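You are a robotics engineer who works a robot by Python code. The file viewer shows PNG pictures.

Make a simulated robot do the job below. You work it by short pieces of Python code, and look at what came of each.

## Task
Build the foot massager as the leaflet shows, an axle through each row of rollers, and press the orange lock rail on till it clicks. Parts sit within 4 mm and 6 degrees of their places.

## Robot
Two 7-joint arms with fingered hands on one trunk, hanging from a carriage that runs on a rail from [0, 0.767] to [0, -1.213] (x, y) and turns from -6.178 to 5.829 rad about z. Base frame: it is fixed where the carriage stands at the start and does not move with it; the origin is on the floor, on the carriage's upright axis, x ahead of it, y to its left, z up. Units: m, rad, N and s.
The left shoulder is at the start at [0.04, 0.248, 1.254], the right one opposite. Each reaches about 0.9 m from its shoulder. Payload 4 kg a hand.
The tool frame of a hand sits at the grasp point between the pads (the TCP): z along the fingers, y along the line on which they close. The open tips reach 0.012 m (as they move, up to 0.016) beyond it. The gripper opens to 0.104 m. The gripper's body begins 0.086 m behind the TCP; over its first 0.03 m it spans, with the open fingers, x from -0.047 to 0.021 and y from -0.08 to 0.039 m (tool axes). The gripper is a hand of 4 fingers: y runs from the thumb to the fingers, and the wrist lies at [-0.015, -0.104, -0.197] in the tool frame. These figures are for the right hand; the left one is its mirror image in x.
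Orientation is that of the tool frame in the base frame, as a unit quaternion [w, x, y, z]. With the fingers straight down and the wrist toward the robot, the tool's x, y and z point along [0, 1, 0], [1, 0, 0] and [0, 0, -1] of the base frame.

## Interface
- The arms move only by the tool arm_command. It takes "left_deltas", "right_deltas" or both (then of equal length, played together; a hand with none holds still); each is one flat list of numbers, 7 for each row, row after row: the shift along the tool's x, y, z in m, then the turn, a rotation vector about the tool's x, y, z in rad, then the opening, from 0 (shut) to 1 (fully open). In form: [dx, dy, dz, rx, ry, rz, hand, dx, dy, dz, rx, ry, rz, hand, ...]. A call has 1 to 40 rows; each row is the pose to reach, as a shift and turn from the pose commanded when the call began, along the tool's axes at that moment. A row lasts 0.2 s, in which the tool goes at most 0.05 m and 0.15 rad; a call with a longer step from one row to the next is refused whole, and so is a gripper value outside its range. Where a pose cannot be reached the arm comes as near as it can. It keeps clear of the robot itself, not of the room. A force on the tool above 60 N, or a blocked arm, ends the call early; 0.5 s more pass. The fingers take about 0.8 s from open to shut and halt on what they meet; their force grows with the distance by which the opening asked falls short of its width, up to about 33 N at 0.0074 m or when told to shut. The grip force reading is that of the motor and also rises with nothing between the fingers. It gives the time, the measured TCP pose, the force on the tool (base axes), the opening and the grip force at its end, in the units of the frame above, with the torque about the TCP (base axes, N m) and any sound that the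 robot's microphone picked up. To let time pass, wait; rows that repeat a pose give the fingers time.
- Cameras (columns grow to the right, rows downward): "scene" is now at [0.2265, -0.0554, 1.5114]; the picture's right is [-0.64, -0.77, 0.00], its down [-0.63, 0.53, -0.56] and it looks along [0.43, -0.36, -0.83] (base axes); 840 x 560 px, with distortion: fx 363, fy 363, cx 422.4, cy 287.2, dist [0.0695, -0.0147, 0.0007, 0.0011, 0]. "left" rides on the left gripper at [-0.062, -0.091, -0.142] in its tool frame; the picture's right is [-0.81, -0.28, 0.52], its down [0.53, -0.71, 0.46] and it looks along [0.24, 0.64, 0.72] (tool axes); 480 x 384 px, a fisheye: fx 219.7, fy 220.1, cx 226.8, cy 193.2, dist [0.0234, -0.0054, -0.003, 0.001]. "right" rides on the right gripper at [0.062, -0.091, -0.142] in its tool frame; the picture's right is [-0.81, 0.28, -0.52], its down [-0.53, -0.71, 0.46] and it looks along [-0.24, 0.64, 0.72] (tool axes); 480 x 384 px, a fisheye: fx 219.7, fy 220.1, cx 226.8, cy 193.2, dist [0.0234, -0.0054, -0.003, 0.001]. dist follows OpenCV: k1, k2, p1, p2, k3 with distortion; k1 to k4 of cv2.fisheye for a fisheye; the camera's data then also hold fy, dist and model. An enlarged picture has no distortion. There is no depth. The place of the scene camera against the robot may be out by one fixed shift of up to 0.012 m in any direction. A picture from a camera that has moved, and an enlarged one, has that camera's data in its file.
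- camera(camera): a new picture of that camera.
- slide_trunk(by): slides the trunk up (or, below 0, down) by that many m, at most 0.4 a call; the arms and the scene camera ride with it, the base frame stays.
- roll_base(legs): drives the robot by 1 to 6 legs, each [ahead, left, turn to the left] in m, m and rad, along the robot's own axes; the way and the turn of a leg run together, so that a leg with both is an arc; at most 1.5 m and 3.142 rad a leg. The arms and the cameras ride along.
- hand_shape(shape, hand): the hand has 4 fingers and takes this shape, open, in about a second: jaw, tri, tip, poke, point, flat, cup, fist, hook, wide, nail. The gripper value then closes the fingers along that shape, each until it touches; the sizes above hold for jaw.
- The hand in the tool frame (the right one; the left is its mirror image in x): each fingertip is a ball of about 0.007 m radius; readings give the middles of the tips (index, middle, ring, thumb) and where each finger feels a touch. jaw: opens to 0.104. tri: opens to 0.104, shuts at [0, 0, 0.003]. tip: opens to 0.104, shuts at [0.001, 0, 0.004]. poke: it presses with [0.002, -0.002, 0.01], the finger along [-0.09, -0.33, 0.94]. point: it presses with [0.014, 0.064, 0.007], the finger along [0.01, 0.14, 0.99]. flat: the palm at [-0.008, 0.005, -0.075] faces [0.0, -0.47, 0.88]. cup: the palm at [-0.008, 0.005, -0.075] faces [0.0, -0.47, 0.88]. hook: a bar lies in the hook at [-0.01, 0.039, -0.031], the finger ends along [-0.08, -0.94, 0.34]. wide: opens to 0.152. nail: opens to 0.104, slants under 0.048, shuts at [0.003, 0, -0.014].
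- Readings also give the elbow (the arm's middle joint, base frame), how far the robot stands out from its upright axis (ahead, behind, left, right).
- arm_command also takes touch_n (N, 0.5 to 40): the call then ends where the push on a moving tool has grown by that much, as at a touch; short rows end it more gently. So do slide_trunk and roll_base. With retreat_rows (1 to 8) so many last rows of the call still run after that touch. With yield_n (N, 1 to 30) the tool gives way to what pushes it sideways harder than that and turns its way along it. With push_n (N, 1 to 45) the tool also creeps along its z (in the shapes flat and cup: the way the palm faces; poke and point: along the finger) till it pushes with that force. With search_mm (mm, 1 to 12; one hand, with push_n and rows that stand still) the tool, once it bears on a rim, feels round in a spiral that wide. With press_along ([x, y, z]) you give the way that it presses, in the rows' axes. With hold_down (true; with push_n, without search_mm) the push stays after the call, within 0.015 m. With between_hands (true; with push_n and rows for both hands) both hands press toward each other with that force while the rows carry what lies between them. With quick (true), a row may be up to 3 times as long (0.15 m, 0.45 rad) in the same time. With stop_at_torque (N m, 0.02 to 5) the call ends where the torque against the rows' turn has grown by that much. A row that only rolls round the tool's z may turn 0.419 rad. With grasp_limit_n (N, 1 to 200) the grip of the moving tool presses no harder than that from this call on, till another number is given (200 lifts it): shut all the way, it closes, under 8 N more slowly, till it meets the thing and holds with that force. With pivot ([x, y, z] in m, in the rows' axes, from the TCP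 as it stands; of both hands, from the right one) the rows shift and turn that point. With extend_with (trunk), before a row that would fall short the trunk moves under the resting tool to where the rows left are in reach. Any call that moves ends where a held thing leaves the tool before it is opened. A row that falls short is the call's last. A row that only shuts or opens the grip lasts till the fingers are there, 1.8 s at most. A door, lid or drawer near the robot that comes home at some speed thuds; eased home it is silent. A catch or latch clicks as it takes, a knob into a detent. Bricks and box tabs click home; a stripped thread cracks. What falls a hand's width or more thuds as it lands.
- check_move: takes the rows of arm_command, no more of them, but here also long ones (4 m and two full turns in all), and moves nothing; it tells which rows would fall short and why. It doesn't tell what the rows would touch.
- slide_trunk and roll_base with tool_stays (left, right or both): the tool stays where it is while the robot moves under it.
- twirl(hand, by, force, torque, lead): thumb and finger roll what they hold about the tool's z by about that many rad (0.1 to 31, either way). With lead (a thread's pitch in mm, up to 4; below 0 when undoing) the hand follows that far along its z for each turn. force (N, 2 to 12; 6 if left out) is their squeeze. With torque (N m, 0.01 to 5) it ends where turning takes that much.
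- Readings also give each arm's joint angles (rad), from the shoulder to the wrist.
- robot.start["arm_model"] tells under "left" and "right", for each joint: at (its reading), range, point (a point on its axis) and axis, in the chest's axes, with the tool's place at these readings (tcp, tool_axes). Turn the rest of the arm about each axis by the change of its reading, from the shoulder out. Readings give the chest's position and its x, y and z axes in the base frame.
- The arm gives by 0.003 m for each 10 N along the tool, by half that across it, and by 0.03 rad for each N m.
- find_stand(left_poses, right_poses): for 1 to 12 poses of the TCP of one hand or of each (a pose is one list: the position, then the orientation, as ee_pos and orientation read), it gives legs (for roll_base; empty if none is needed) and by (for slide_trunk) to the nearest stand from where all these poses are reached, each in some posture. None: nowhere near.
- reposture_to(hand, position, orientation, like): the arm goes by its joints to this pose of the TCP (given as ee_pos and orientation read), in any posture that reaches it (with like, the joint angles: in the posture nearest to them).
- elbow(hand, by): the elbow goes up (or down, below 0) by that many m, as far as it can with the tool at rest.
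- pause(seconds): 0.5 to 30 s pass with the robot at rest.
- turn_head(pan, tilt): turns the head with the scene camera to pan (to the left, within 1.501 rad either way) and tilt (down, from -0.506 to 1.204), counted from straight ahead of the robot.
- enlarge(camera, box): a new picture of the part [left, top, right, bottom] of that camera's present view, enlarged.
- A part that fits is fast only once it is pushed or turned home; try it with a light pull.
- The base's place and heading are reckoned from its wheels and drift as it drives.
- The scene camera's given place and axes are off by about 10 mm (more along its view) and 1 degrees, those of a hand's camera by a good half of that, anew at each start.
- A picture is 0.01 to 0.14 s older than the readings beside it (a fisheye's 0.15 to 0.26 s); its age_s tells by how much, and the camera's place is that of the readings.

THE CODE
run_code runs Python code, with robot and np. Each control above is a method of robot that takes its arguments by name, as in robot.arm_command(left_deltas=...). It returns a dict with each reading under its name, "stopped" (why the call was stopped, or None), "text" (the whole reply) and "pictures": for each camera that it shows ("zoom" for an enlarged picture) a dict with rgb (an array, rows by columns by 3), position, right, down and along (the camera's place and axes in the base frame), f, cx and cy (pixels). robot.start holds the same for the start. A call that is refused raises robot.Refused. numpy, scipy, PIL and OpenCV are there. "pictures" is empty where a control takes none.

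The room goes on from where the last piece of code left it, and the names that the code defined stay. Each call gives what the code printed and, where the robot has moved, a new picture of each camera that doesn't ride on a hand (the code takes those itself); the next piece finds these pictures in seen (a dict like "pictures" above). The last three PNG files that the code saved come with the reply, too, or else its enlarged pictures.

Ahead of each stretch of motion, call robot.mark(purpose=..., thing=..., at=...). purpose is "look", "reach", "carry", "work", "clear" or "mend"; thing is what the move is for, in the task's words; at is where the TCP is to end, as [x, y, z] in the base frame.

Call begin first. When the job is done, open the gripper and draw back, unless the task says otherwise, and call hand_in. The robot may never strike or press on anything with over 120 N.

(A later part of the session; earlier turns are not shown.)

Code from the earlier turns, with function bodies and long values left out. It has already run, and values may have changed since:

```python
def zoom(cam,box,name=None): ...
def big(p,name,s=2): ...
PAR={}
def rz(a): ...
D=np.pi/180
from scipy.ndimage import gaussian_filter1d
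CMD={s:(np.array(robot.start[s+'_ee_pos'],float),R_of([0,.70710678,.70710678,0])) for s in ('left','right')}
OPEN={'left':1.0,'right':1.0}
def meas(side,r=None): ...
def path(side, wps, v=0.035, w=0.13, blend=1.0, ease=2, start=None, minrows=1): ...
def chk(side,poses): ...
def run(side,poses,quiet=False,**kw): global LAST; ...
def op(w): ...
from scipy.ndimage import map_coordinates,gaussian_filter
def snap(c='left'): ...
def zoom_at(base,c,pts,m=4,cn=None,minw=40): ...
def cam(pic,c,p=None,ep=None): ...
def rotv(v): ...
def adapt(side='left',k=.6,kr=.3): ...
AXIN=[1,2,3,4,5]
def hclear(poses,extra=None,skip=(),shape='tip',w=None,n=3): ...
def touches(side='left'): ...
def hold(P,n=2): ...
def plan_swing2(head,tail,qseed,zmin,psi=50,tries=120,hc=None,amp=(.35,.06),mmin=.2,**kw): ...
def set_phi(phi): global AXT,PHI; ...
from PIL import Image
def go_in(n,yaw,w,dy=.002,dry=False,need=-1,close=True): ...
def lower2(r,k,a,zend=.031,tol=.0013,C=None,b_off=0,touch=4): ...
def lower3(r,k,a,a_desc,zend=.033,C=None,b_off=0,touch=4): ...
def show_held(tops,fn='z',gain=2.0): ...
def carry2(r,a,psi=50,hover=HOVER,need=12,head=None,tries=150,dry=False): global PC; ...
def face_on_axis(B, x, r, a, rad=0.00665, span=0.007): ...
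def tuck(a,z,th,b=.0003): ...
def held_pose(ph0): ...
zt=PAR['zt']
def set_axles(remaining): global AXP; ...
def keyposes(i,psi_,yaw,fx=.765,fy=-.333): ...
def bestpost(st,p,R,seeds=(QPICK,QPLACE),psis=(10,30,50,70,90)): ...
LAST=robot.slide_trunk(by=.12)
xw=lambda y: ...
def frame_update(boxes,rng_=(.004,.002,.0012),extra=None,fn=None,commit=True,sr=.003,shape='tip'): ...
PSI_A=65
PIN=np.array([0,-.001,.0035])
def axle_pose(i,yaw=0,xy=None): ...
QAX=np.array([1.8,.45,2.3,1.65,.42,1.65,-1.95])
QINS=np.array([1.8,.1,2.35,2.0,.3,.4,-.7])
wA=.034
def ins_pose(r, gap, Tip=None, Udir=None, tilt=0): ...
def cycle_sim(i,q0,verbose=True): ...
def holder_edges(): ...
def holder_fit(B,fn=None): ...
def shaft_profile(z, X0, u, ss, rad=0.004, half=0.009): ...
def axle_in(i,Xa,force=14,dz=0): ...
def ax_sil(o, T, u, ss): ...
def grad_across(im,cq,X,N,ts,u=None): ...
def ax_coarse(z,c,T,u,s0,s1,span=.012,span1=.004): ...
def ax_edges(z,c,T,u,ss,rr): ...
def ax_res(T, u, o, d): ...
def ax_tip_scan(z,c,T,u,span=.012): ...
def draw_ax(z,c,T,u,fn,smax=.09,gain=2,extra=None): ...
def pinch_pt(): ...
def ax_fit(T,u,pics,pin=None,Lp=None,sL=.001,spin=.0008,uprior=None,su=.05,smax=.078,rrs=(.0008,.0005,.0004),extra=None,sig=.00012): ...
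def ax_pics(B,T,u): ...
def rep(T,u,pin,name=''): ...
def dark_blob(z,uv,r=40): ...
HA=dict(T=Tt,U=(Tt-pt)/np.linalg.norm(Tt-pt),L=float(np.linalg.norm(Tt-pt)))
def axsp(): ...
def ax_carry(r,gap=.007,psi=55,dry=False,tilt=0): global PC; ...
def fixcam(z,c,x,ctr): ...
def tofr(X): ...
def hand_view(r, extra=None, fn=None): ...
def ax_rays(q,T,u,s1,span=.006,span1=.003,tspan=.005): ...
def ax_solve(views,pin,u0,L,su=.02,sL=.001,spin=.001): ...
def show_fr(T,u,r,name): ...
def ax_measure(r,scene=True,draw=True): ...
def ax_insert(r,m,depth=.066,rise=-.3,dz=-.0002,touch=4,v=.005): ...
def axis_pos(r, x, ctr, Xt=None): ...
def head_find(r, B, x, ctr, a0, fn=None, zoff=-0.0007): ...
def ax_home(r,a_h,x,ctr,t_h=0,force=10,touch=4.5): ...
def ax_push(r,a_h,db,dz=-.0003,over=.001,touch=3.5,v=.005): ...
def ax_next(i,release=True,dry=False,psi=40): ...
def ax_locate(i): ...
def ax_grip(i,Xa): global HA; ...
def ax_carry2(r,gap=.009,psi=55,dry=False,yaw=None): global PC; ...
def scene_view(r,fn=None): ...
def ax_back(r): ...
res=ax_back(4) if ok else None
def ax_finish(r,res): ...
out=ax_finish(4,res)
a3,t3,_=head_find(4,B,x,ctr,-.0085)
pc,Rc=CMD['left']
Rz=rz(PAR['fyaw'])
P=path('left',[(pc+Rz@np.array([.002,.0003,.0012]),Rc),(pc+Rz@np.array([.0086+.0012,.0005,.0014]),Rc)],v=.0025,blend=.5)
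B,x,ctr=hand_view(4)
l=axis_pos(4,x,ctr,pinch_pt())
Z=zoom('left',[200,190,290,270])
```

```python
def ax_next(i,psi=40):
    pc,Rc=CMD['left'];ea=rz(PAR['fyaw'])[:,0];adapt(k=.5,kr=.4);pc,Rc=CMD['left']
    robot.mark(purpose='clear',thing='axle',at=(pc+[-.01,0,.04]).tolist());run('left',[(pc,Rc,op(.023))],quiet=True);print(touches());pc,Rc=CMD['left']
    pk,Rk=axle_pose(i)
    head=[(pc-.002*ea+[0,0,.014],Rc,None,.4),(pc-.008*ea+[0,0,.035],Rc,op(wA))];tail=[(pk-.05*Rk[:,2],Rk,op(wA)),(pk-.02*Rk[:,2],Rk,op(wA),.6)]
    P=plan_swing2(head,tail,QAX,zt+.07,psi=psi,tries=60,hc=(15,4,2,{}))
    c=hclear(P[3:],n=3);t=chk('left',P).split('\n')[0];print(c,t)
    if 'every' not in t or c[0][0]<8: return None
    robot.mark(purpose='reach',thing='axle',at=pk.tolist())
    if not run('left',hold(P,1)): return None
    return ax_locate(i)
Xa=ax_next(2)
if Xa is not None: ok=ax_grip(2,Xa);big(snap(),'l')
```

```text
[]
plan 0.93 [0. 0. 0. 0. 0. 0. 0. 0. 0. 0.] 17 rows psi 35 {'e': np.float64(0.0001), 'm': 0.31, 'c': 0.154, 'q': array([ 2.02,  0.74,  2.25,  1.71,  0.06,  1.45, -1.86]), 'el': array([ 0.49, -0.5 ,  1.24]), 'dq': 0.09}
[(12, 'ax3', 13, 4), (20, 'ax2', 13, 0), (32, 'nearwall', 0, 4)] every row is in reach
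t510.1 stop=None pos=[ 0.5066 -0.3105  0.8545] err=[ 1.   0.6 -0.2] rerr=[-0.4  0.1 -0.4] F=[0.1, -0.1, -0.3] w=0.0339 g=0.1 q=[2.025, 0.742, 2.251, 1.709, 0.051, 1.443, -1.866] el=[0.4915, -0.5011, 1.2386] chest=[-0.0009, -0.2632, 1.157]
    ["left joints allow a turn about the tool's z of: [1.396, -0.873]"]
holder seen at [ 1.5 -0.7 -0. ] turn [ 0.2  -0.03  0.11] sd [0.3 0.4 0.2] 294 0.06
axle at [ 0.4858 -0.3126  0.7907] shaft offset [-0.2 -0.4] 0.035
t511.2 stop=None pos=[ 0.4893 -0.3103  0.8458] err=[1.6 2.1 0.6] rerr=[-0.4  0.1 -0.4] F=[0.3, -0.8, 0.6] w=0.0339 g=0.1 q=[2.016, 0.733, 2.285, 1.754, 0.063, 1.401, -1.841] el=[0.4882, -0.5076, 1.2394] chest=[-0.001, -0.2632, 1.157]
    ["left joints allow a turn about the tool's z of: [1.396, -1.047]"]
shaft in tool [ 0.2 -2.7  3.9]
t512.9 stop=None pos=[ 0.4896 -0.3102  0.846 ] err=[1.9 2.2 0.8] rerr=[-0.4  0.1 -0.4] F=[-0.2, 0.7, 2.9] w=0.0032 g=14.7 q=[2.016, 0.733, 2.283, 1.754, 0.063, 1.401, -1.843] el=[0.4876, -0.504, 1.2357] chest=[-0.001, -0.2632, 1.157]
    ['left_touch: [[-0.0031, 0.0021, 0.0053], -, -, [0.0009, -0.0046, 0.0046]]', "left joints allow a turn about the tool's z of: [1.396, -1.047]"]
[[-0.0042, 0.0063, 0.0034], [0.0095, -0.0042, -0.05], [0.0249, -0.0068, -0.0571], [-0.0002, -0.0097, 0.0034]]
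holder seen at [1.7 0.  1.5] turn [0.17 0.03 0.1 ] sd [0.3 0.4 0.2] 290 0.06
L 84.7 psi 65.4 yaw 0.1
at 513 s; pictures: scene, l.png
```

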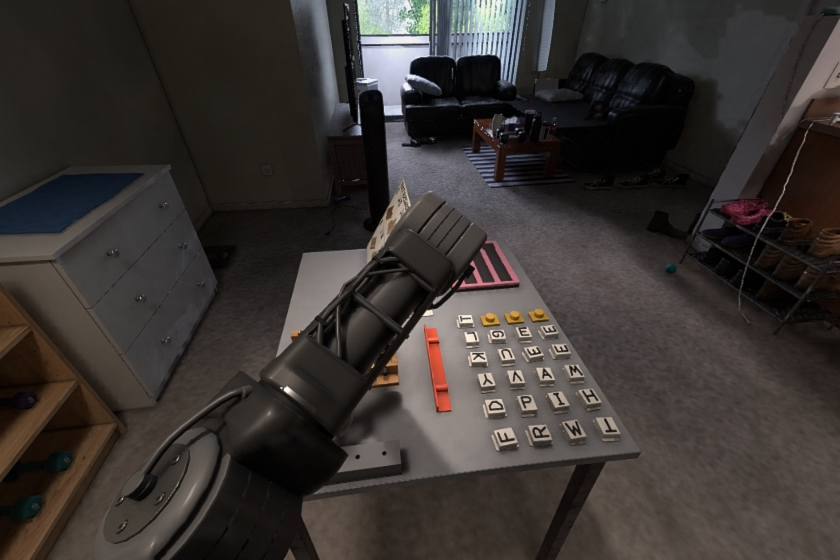

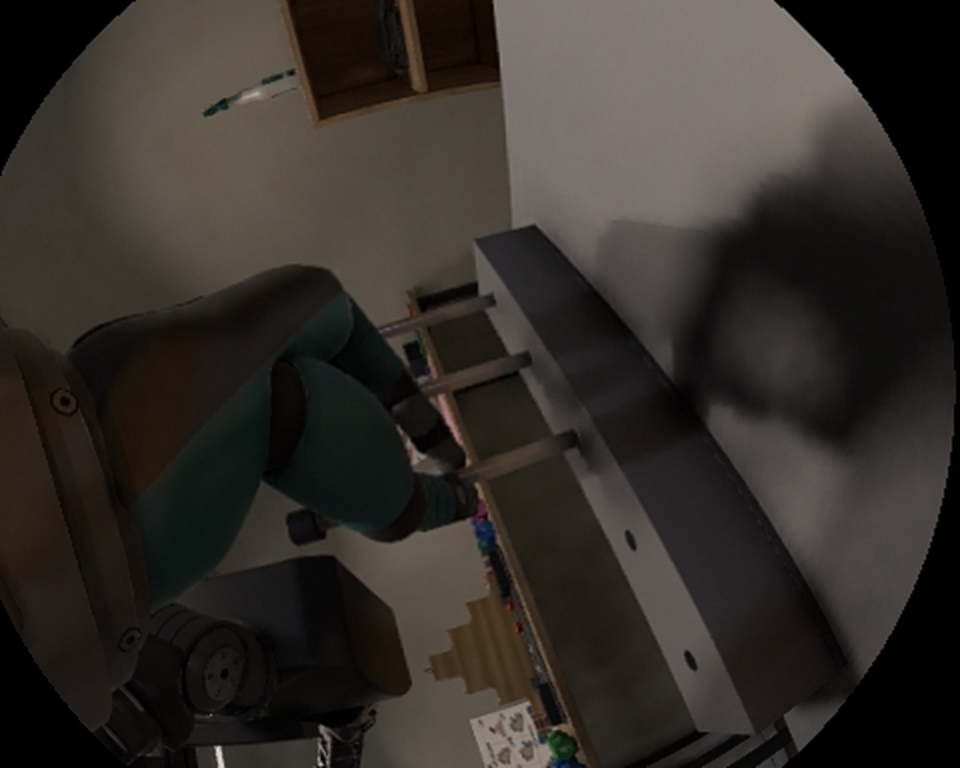

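```python
ok=ax_carry2(3,yaw=-4.5,gap=.010)
if ok:
    print(LAST['left_fingertips']);big(snap(),'l');m1,m2,pin=ax_measure(3)
```

```text
plan 1.26 [0. 0. 0. 0. 0. 0. 0. 0. 0. 0.] 22 rows psi 55 {'e': np.float64(0.0002), 'm': 0.23, 'c': 0.123, 'q': array([ 1.81,  0.17,  2.33,  2.23,  0.7 ,  0.18, -1.1 ]), 'el': array([ 0.33, -0.61,  1.21]), 'dq': 0.11}
[(8, 'nearwall', 14, 25), (13, 'holder', 13, 39), (17, 'base', 14, 25), (23, 'table', 14, 39)] [(26, 'holder', 0, 25), (31, 'ax2', 0, 15)] every row is in reach
!! ended short stopped in row 10 (left hand): the held thing left the tool; the commanded pose is now the measured one [-96.8   2.1 112.7]
t515.4 stop=stopped in row 10 (left hand): the held thing left the tool; the commanded pose is now the measured one pos=[ 0.4997 -0.3176  0.9   ] err=[0. 0. 0.] rerr=[0. 0. 0.] F=[-0.1, -0.2, 0.5] w=0.0 g=10.5 q=[2.164, 0.487, 2.079, 1.953, 0.126, 1.293, -1.791] el=[0.4296, -0.5293, 1.301] chest=[-0.0011, -0.2632, 1.157]
    ["left joints allow a turn about the tool's z of: [1.396, -5.585]", 'stopped in row 10 (left hand): the held thing left the tool; the commanded pose is now the measured one']
at 515 s; pictures: scene
```

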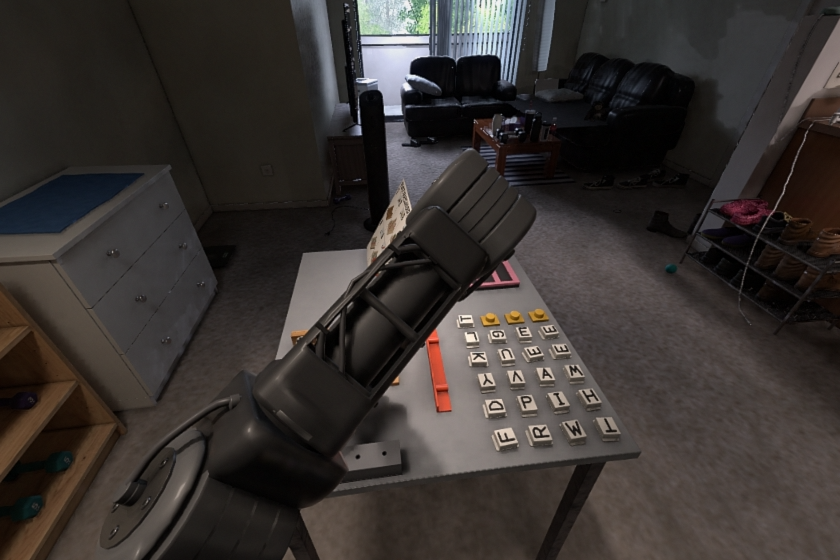

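```python
print(LAST['text'])
B=snap();big(B,'l');zoom('scene',[270,400,440,540],'s');big(snap('right'),'r')
```

```text
clock: 515.4
left_ee_pos: [0.4997, -0.3176, 0.9]
left_orientation: [-0.425, -0.003, 0.905, 0.013]
left_wrist_force: [-0.1, -0.2, 0.5]
left_torque: [0.01, -0.03, -0.05]
left_width: 0.0
left_finger_force: 10.5
left_shape: tip
left_fingertips: [[-0.0021, 0.0027, 0.0026], [0.008, -0.0032, -0.056], [0.0245, -0.0046, -0.0627], [0.001, -0.0068, 0.0018]]
left_joint angles: [2.164, 0.487, 2.079, 1.953, 0.126, 1.293, -1.791]
left_elbow: [0.4296, -0.5293, 1.301]
right_ee_pos: [-0.2007, -0.7323, 0.9046]
right_orientation: [0.0, 1.0, 0.013, 0.001]
right_wrist_force: [-0.4, 0.2, -0.5]
right_torque: [0.01, -0.01, 0.02]
right_width: 0.1018
right_finger_force: 0.0
right_shape: tri
right_fingertips: [[0.0092, 0.058, 0.0033], [-0.0092, 0.0591, 0.0042], [-0.0248, -0.0079, -0.0545], [-0.0003, -0.0599, 0.002]]
right_joint angles: [-0.73, 2.346, 0.463, 2.33, 0.88, -0.815, 1.737]
right_elbow: [-0.4635, -0.4945, 1.3158]
left joints allow a turn about the tool's z of: [1.396, -5.585]
trunk travel left (down, up): [-0.36, 0.403]
robot x, y, heading: [0.0008, -0.2652, -1.546]
stands out: [0.539, 0.094, 0.7, 0.55]
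chest position: [-0.0011, -0.2632, 1.157]
chest axes: [[0.0251, -0.9997, 0.0], [0.9997, 0.0251, -0.0001], [0.0001, 0.0, 1.0]]
head pan, tilt: [1.421, 0.62]
stopped in row 10 (left hand): the held thing left the tool; the commanded pose is now the measured one
at 515 s; pictures: l.png, s.png, r.png
```

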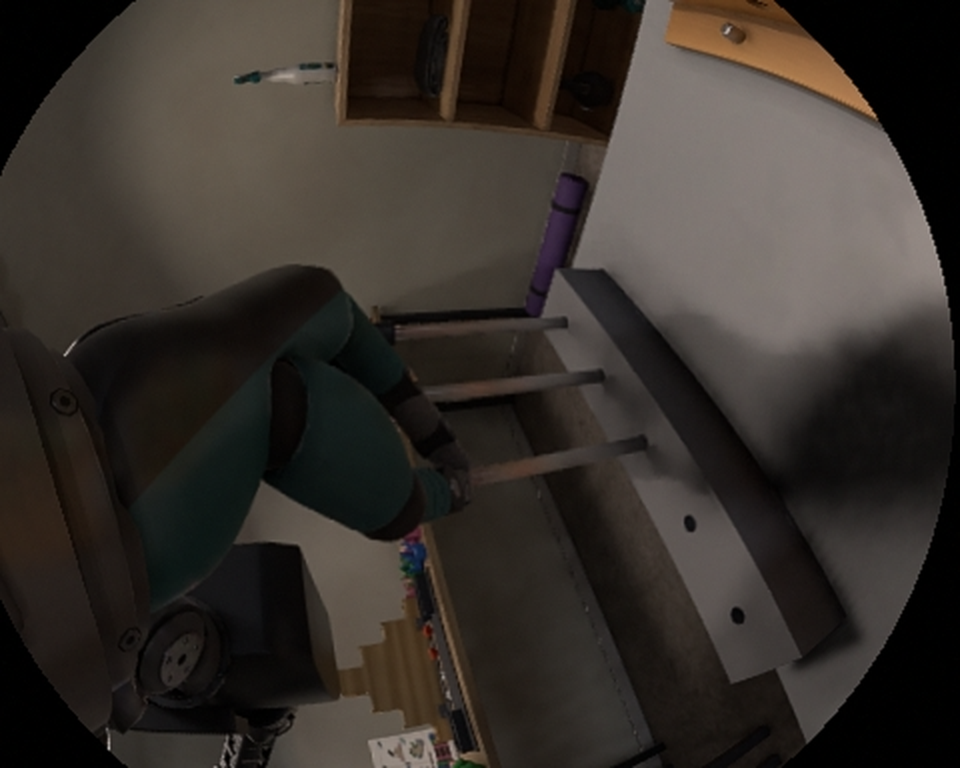

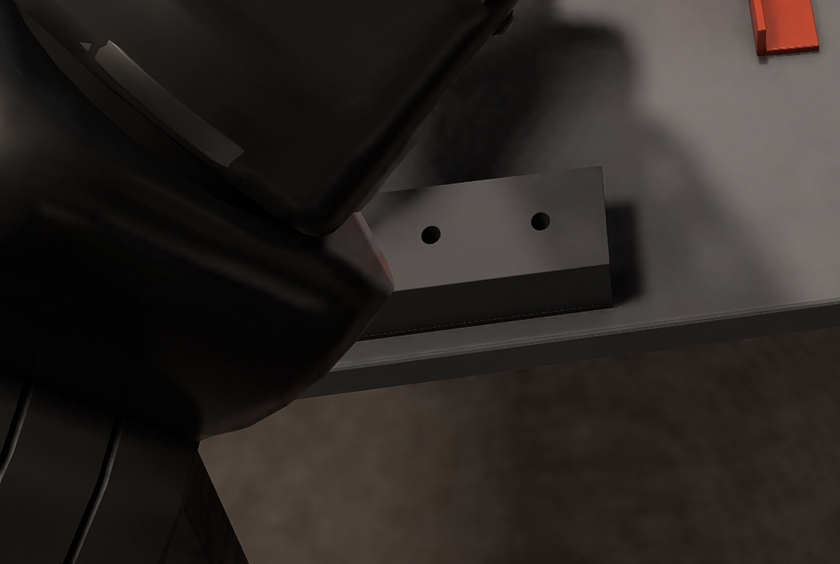

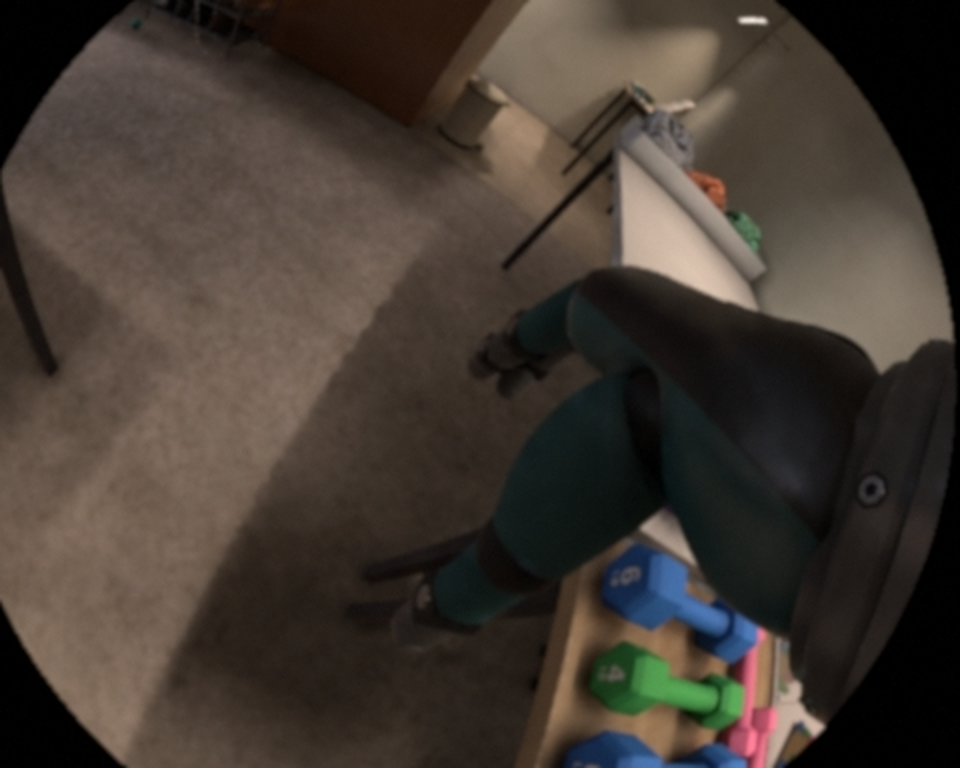

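```python
AXIN.append(3);set_axles([0,1,2]);OPEN['left']=0.
pc,Rc=CMD['left'];pk,Rk=axle_pose(2,xy=(.486,-.3125))
P=path('left',[(pc+[.012,.002,-.008],Rc,op(wA),.5),(pk-.028*Rk[:,2]+[0,0,.004],Rk,op(wA),.7),(pk-.016*Rk[:,2],Rk,op(wA),.4)])
c=hclear(P[1:],n=3);t=chk('left',P).split('\n')[0];print(c,t,len(P))
robot.mark(purpose='mend',thing='axle',at=pk.tolist())
if 'every' in t and c[0][0]>2 and run('left',hold(P,1)): Xa=ax_locate(2)
```

```text
[(11, 'ax3', 5, 0), (20, 'ax2', 5, 0), (47, 'nearwall', 5, 13)] every row is in reach 7
t517.2 stop=None pos=[ 0.504  -0.3106  0.8512] err=[ 0.3  0.9 -1.8] rerr=[ 0.1 -0.2 -0.1] F=[-0.2, 0.6, 0.0] w=0.0326 g=0.1 q=[2.019, 0.74, 2.26, 1.714, 0.056, 1.438, -1.85] el=[0.4887, -0.5052, 1.2384] chest=[-0.001, -0.2632, 1.157]
    ["left joints allow a turn about the tool's z of: [1.396, -0.873]"]
holder seen at [-0.4 -1.4  0.6] turn [0.18 0.01 0.1 ] sd [0.3 0.4 0.2] 295 0.06
axle at [ 0.4839 -0.3133  0.7914] shaft offset [-0.4 -0.7] 0.035
at 517 s; pictures: scene, l.png
```

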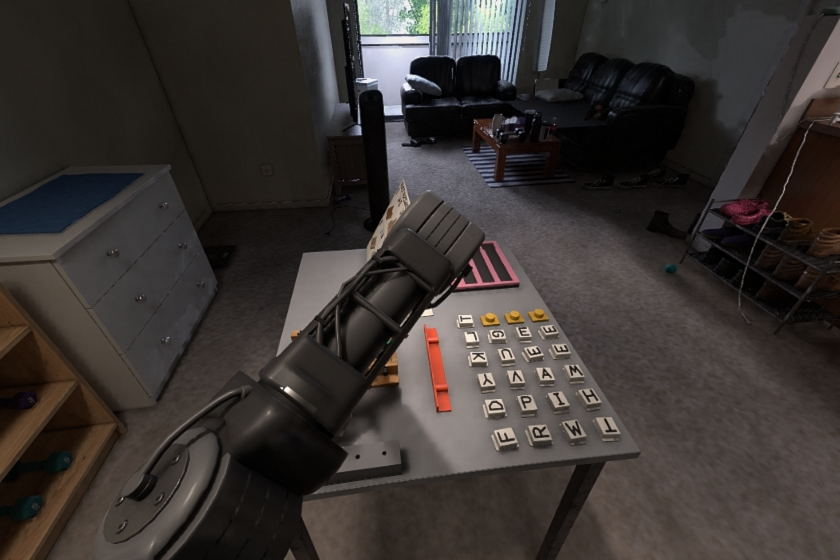

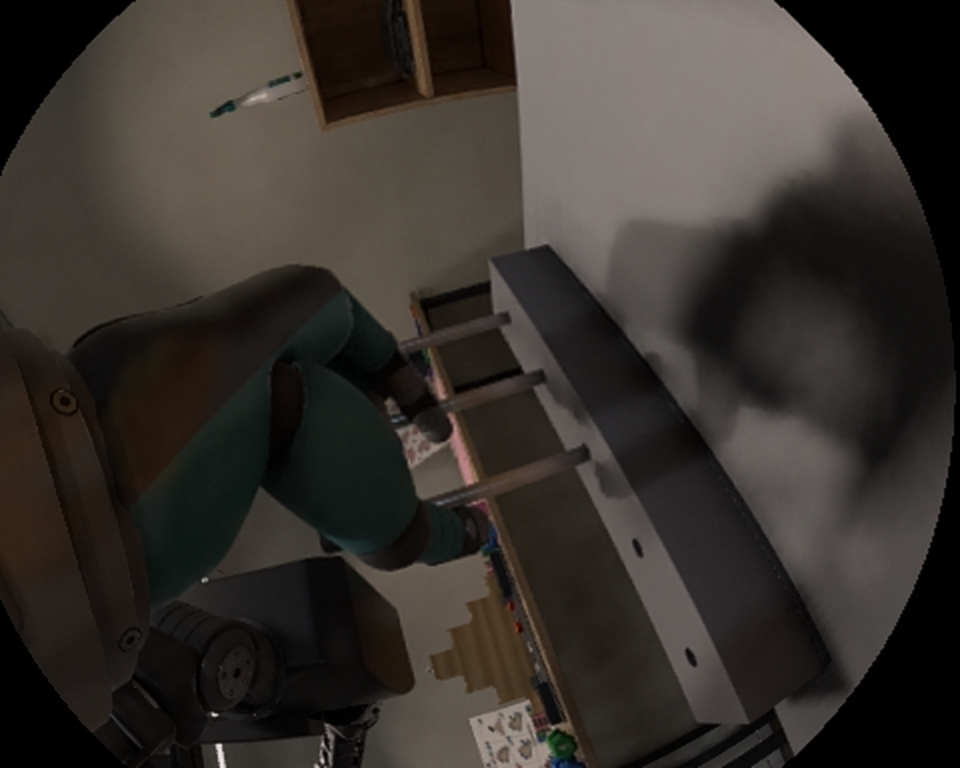

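```python
def axle_in(i,Xa,force=12,dz=0):
    pk,Rk=axle_pose(i,xy=Xa[:2]);pk=pk+.002*Rk[:,2]+[0,0,dz+.001];p,R=meas('left');pc,Rc=CMD['left'];e=p-pc
    if not run('left',hold(path('left',[(pk-.6*e,Rk,op(wA))],v=.009,blend=.6),1),quiet=True): return False
    for k in range(2):
        Xb=ax_locate(i);p,R=meas('left');s=R.T@(np.array([*Xb[:2],(p+R@PIN)[2]])-p);perp=np.array([np.cos(PSI_A*D),0,np.sin(PSI_A*D)]);dd=(s-[0,0,.0017])@perp;dy=s[1]+.001
        print('shaft in tool',(s*1000).round(1),'off',round(dd*1000,1),round(dy*1000,1))
        if k or (-.002<dd<.0009 and abs(dy)<.0022): break
        pc,Rc=CMD['left'];run('left',hold([(pc+Rc@(dd*perp+[0,dy,0]),Rc,op(wA))],2),quiet=True)
    pc,Rc=CMD['left'];run('left',[(pc,Rc,0.)],grasp_limit_n=force);print(LAST['left_fingertips']);return True
ok=ax_grip(2,Xa);big(snap(),'l')
```

```text
holder seen at [ 1.9  0.4 -0.7] turn [0.13 0.   0.03] sd [0.3 0.3 0.2] 291 0.05
axle at [ 0.4862 -0.3116  0.7901] shaft offset [-0.5 -0.8] 0.035
shaft in tool [-0.8  0.7  1.8] off -0.3 1.7
t520.3 stop=None pos=[ 0.4871 -0.3127  0.8455] err=[ 2.4  0.9 -1.6] rerr=[ 0.1 -0.3 -0.1] F=[-0.3, 1.1, 1.1] w=0.0035 g=12.4 q=[2.021, 0.721, 2.285, 1.768, 0.068, 1.398, -1.829] el=[0.4864, -0.5067, 1.2395] chest=[-0.0009, -0.2632, 1.157]
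    ['left_touch: [[-0.0029, 0.0042, 0.0029], -, -, [-0.0009, -0.0041, 0.0024]]', "left joints allow a turn about the tool's z of: [1.396, -1.047]"]
[[-0.002, 0.0079, 0.0046], [0.0079, -0.0036, -0.0529], [0.0248, -0.0068, -0.0612], [0.0005, -0.0099, 0.0029]]
holder seen at [2.5 0.2 0.3] turn [0.16 0.   0.04] sd [0.3 0.3 0.2] 288 0.05
L 85.6 psi 65.5 yaw 0.6
at 520 s; pictures: scene, l.png
```

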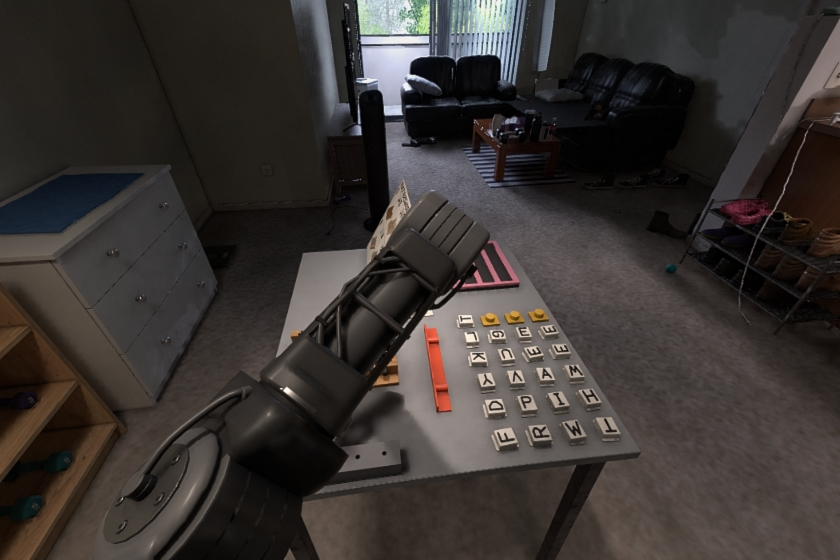

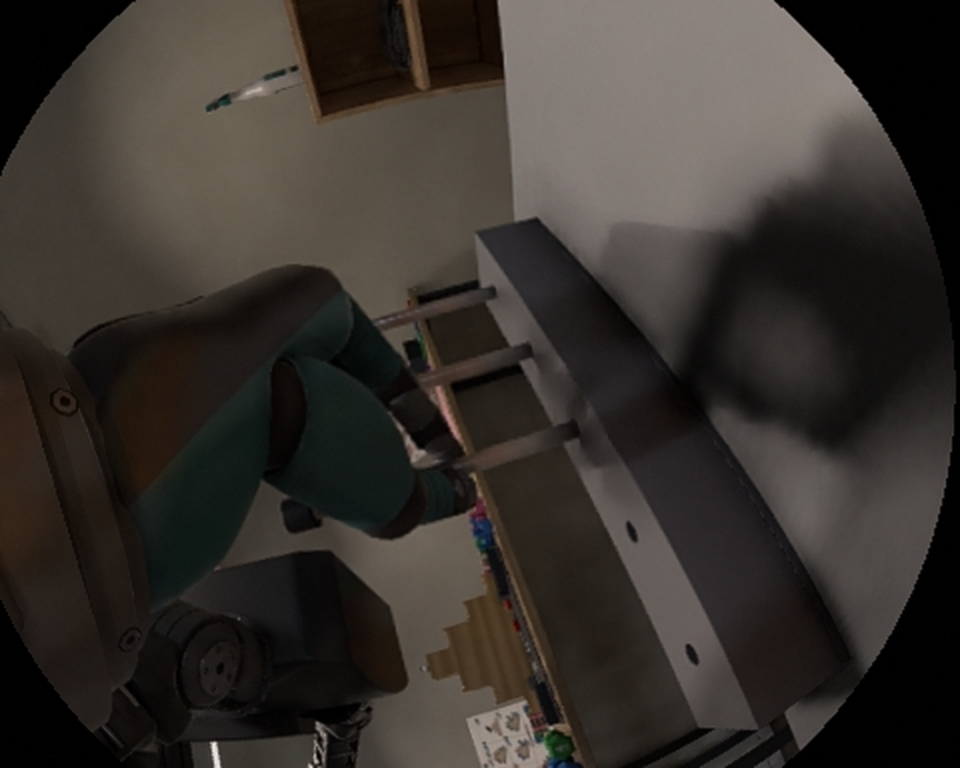

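```python
def ax_lift_carry(r,yaw=-4,gap=.010,psi=55):
    global PC
    pc,Rc=CMD['left'];robot.mark(purpose='carry',thing=f'axle to row {r}',at=ins_pose(r,gap)[0].tolist())
    if not run('left',path('left',[(pc+[0,0,.024],Rc)],v=.009,blend=.5)): return False
    tt=touches();ft=np.array(LAST['left_fingertips']);print(ft[[0,3]].tolist())
    if len(tt)!=2 or pinch_pt()[2]-ft[[0,3],2].mean()>.0015: print('!! weak hold');return False
    pt=pinch_pt();U=np.array([-np.sin(66*D),np.tan(yaw*D),np.cos(66*D)]);HA['U']=U/np.linalg.norm(U);HA['T']=pt+HA['L']*HA['U']
    pc,Rc=CMD['left'];ps,Rs=ins_pose(r,gap,HA['T'],HA['U'])
    head=[(pc+[0,0,.026],Rc,None,.35),(pc+[.003,0,.038],Rc,None,.5)];tail=[(ps+[-.001,0,.035],Rs),(ps,Rs,None,.45)]
    PC=plan_swing2(head,tail,QINS,zt+.10,psi=psi,tries=60,hc=(18,5,5,dict(extra=axsp(),w=.012)))
    c=hclear(PC[4:],extra=axsp(),w=.012,n=4);c2=hclear(PC[5:-5],extra=axsp(),w=.012,n=2);t=chk('left',PC).split('\n')[0];print(c,c2,t)
    if 'every' not in t or c[0][0]<4 or c2[0][0]<12: return False
    return run('left',hold(PC,2))
ok=ax_lift_carry(3)
if ok:
    print(LAST['left_fingertips']);big(snap(),'l');m1,m2,pin=ax_measure(3)
```

```text
t521.6 stop=None pos=[ 0.4846 -0.3126  0.8713] err=[-1.8  0.4  1.3] rerr=[ 0.  -0.2 -0. ] F=[0.1, -0.5, -1.4] w=0.0037 g=12.2 q=[2.079, 0.67, 2.218, 1.819, 0.065, 1.415, -1.855] el=[0.4751, -0.5094, 1.2565] chest=[-0.001, -0.2632, 1.157]
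    ['left_touch: [[-0.0023, 0.0045, 0.0028], -, -, [-0.0011, -0.0049, 0.001]]', "left joints allow a turn about the tool's z of: [1.396, -1.047]"]
[[-0.0007, 0.0075, 0.0043], [-0.0009, -0.009, 0.0016]]
plan 1.04 [-0.13  0.03  0.09  0.11 -0.03  0.06 -0.1   0.17  0.09  0.16] 19 rows psi 55 {'e': np.float64(0.0001), 'm': 0.22, 'c': 0.123, 'q': array([ 1.8 ,  0.17,  2.33,  2.22,  0.71,  0.18, -1.12]), 'el': array([ 0.34, -0.61,  1.21]), 'dq': 0.13}
[(8, 'nearwall', 14, 25), (13, 'holder', 13, 39), (17, 'base', 14, 25), (21, 'table', 14, 4)] [(30, 'ax2', 0, 15), (30, 'holder', 0, 25)] every row is in reach
t526.0 stop=None pos=[ 0.5954 -0.3198  0.7843] err=[-1.   0.9  0. ] rerr=[-0.2 -0.  -0.2] F=[0.3, 0.2, -0.3] w=0.0043 g=5.8 q=[1.813, 0.183, 2.334, 2.231, 0.695, 0.168, -1.112] el=[0.3365, -0.6051, 1.2112] chest=[-0.001, -0.2632, 1.157]
    ['left_touch: [[-0.0015, 0.0026, 0.0026], -, -, [-0.0013, -0.004, 0.0016]]', "left joints allow a turn about the tool's z of: [5.934, -4.189]"]
[[-0.0007, 0.0075, 0.0043], [0.0085, -0.0022, -0.0582], [0.0242, -0.0054, -0.0652], [0.0, -0.0098, 0.0031]]
hand: frame at [-0.8  1.1 -0. ] turn [ 0.11 -0.08 -0.1 ] sd [0.1 0.1 0.2] 658 0.08
hand (np.float64(0.035), np.float64(0.046)) tip from hole (a,b,z) [-12.7   3.9  -3.4] yaw 1.93 rise -2.18
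scene: frame at [-0.4  6.9  2.3] turn [ 0.05 -0.18 -0.14] sd [1.9 0.5 2.2] 101 0.16
both (np.float64(0.008), np.float64(0.052)) tip from hole (a,b,z) [-15.    1.1   0.6] yaw 0.62 rise -0.53
at 526 s; pictures: scene, l.png, z.png, s.png
```

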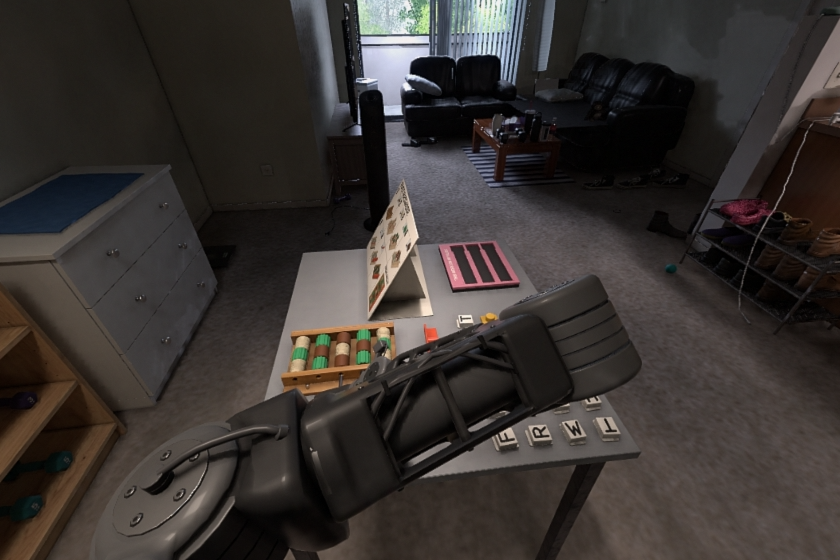

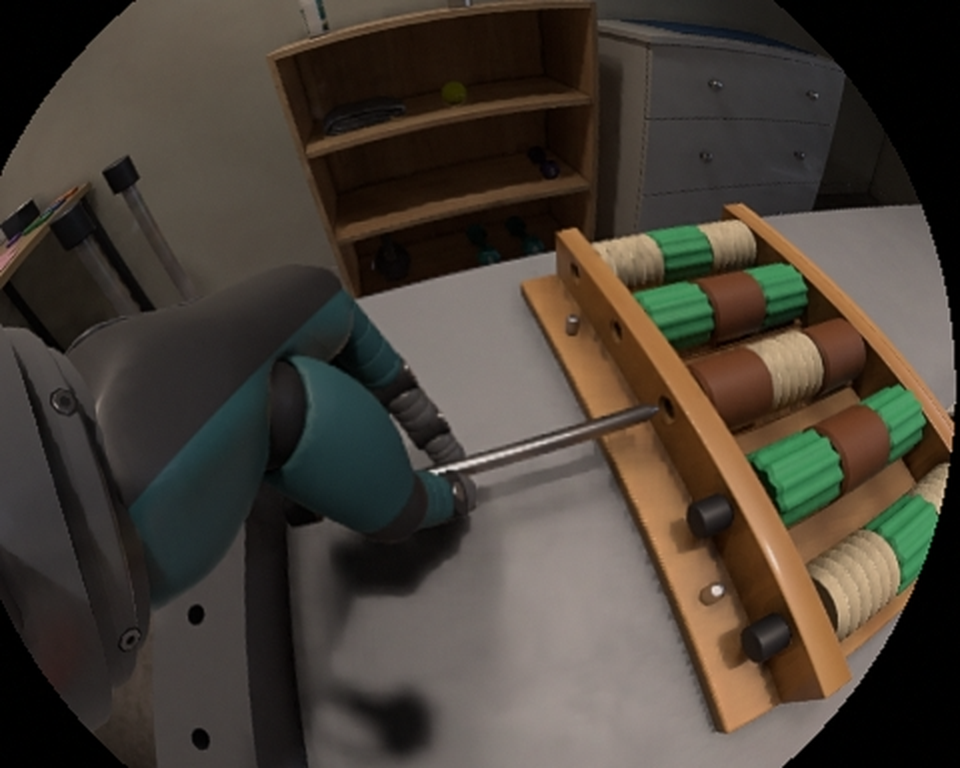

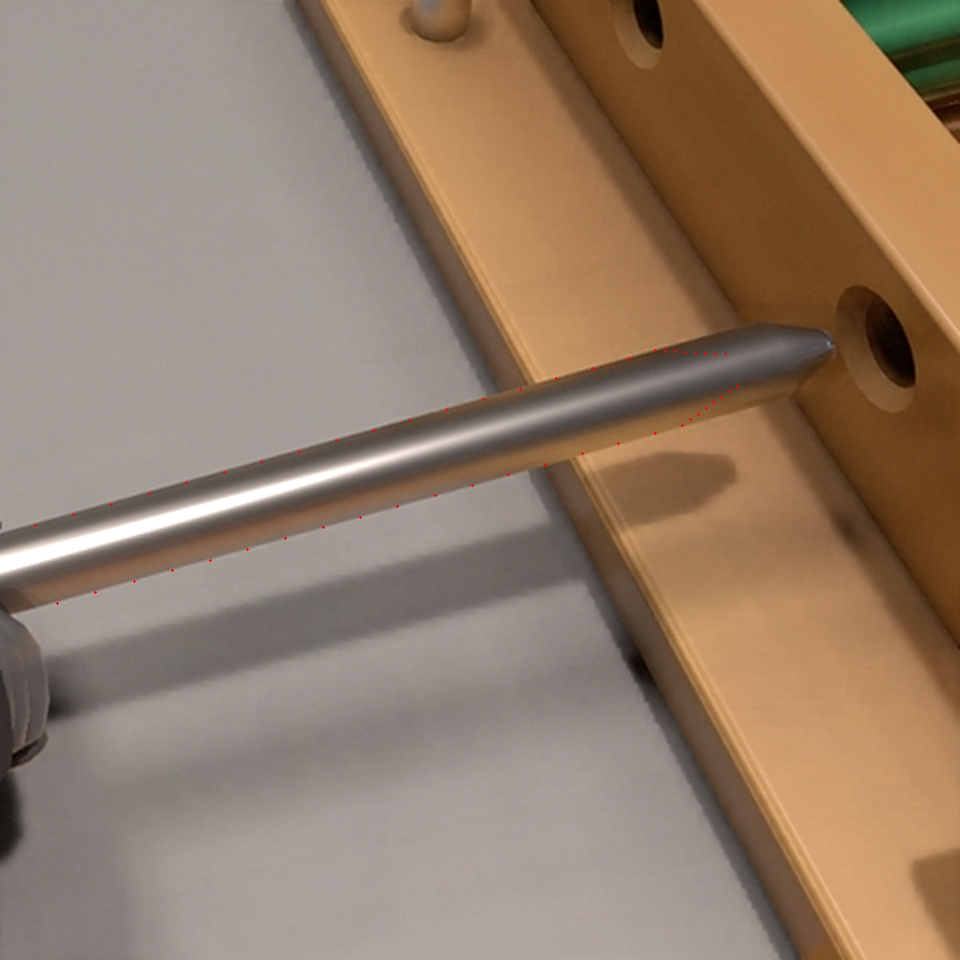

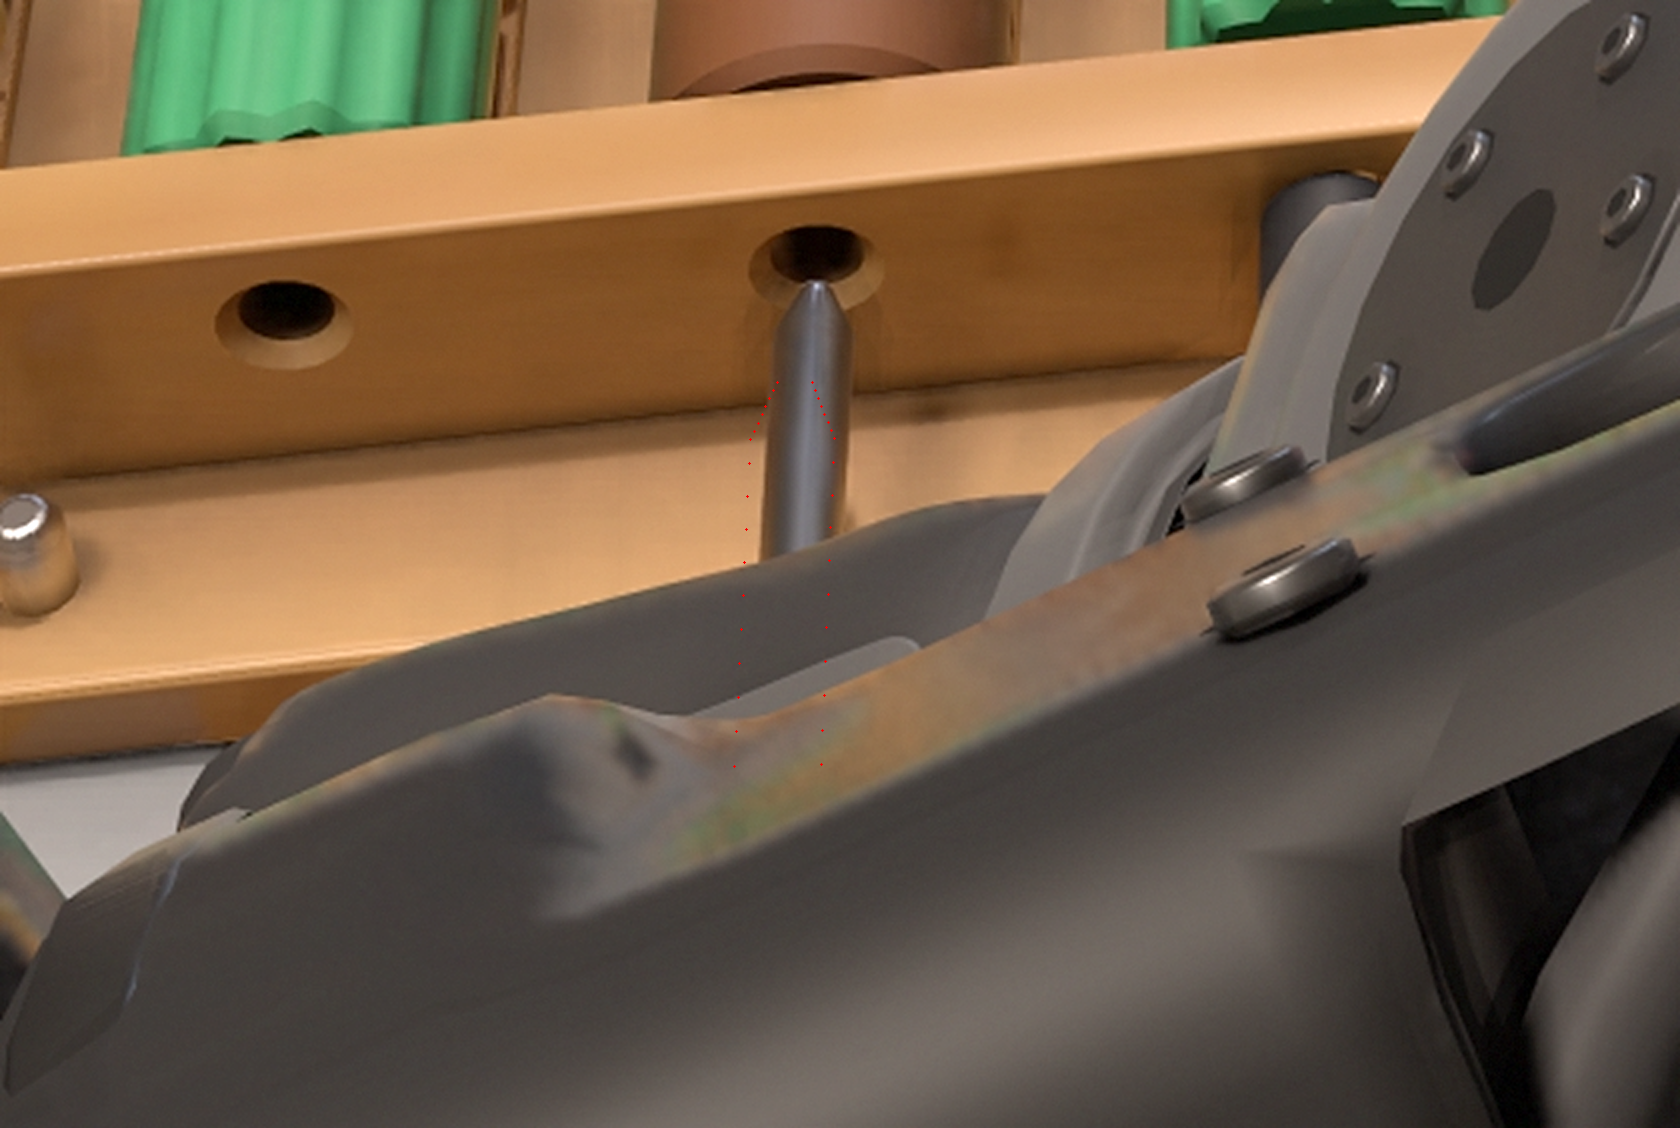

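```python
def ax_tip_scan(z,c,T,u,span=.012):
    cq=cam(z,c);im=gaussian_filter(np.log(z['rgb'].astype(float)+12),(.8,.8,0));sc=[];ds=np.arange(-span,span,.0002)
    for d_ in ds:
        X,N=ax_sil(cq['position'],T+d_*u,u,np.linspace(.0007,.0063,10));g=np.minimum(grad_across(im,cq,X,N,np.array([-.0001,0,.0001]))[:,1],.06)
        Xs,Ns=ax_sil(cq['position'],T+(d_+.012)*u,u,np.linspace(.008,.017,10));gs=np.minimum(grad_across(im,cq,Xs,Ns,np.array([-.0001,0,.0001]))[:,1],.06)
        sc.append(np.sqrt(g[:10].mean()*g[10:].mean())-.7*np.sqrt(gs[:10].mean()*gs[10:].mean()))
    sc=gaussian_filter1d(np.array(sc),1);return ds[sc.argmax()],sc.max()
def ax_measure(r,scene=True,draw=True,s1=.03):
    p,R=meas('left');B,x,ctr=hand_view(r,extra=axsp());Ri=rotv(x[3:]).T;tf=lambda X:Ri@(X-ctr-x[:3])+ctr
    pin=tf(p+R@(HA['T']-HA['L']*HA['U']));u0=Ri@R@HA['U'];T0=pin+HA['L']*u0
    z=fixcam(zoom_at(B,'left',np.array([p+R@(HA['T']+.012*HA['U']),p+R@(HA['T']-.075*HA['U'])]),m=8),'left',x,ctr);vh=ax_rays(z,T0,u0,.07,span=.008,tspan=.011)
    T,u=ax_solve([(vh,.0002)],pin,u0,HA['L'],su=.04);out=show_fr(T,u,r,f"hand {vh['sc']} L {np.linalg.norm(T-pin)*1000:.1f}")
    if draw: draw_ax(z,'id',T,u,'z',smax=.075,gain=1.4)
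    if scene:
        S,xs,cs=scene_view(r);zs=fixcam(zoom_at(S,'scene',np.array([T+.02*u,T-.06*u]),m=10,cn='scene0'),'scene0',xs,cs);vs=ax_rays(zs,T,u,s1,span=.005,span1=.005,tspan=.007)
        T2,u2=ax_solve([(vh,.0002),(vs,.0004)],pin,u0,HA['L'],su=.06,sL=.003);out2=show_fr(T2,u2,r,f"both {vs['sc']} L {np.linalg.norm(T2-pin)*1000:.1f}")
        if draw: draw_ax(zs,'id',T2,u2,'s',smax=.05,gain=1.4)
        return out,out2,pin
    return out,None,pin
m1,m2,pin=ax_measure(3)
```

```text
hand: frame at [-0.8  1.2 -0. ] turn [ 0.11 -0.08 -0.1 ] sd [0.1 0.1 0.2] 661 0.08
hand (np.float64(0.035), np.float64(0.036)) L 87.2 tip from hole (a,b,z) [-9.  -3.   8.7] yaw -2.19 rise 4.85
scene: frame at [-0.5  6.9  2.4] turn [ 0.05 -0.17 -0.14] sd [1.9 0.5 2.2] 103 0.15
both (np.float64(0.028), np.float64(0.032)) L 86.3 tip from hole (a,b,z) [-10.8  -5.2  14.2] yaw -3.87 rise 9.2
at 526 s; pictures: z.png, s.png
```

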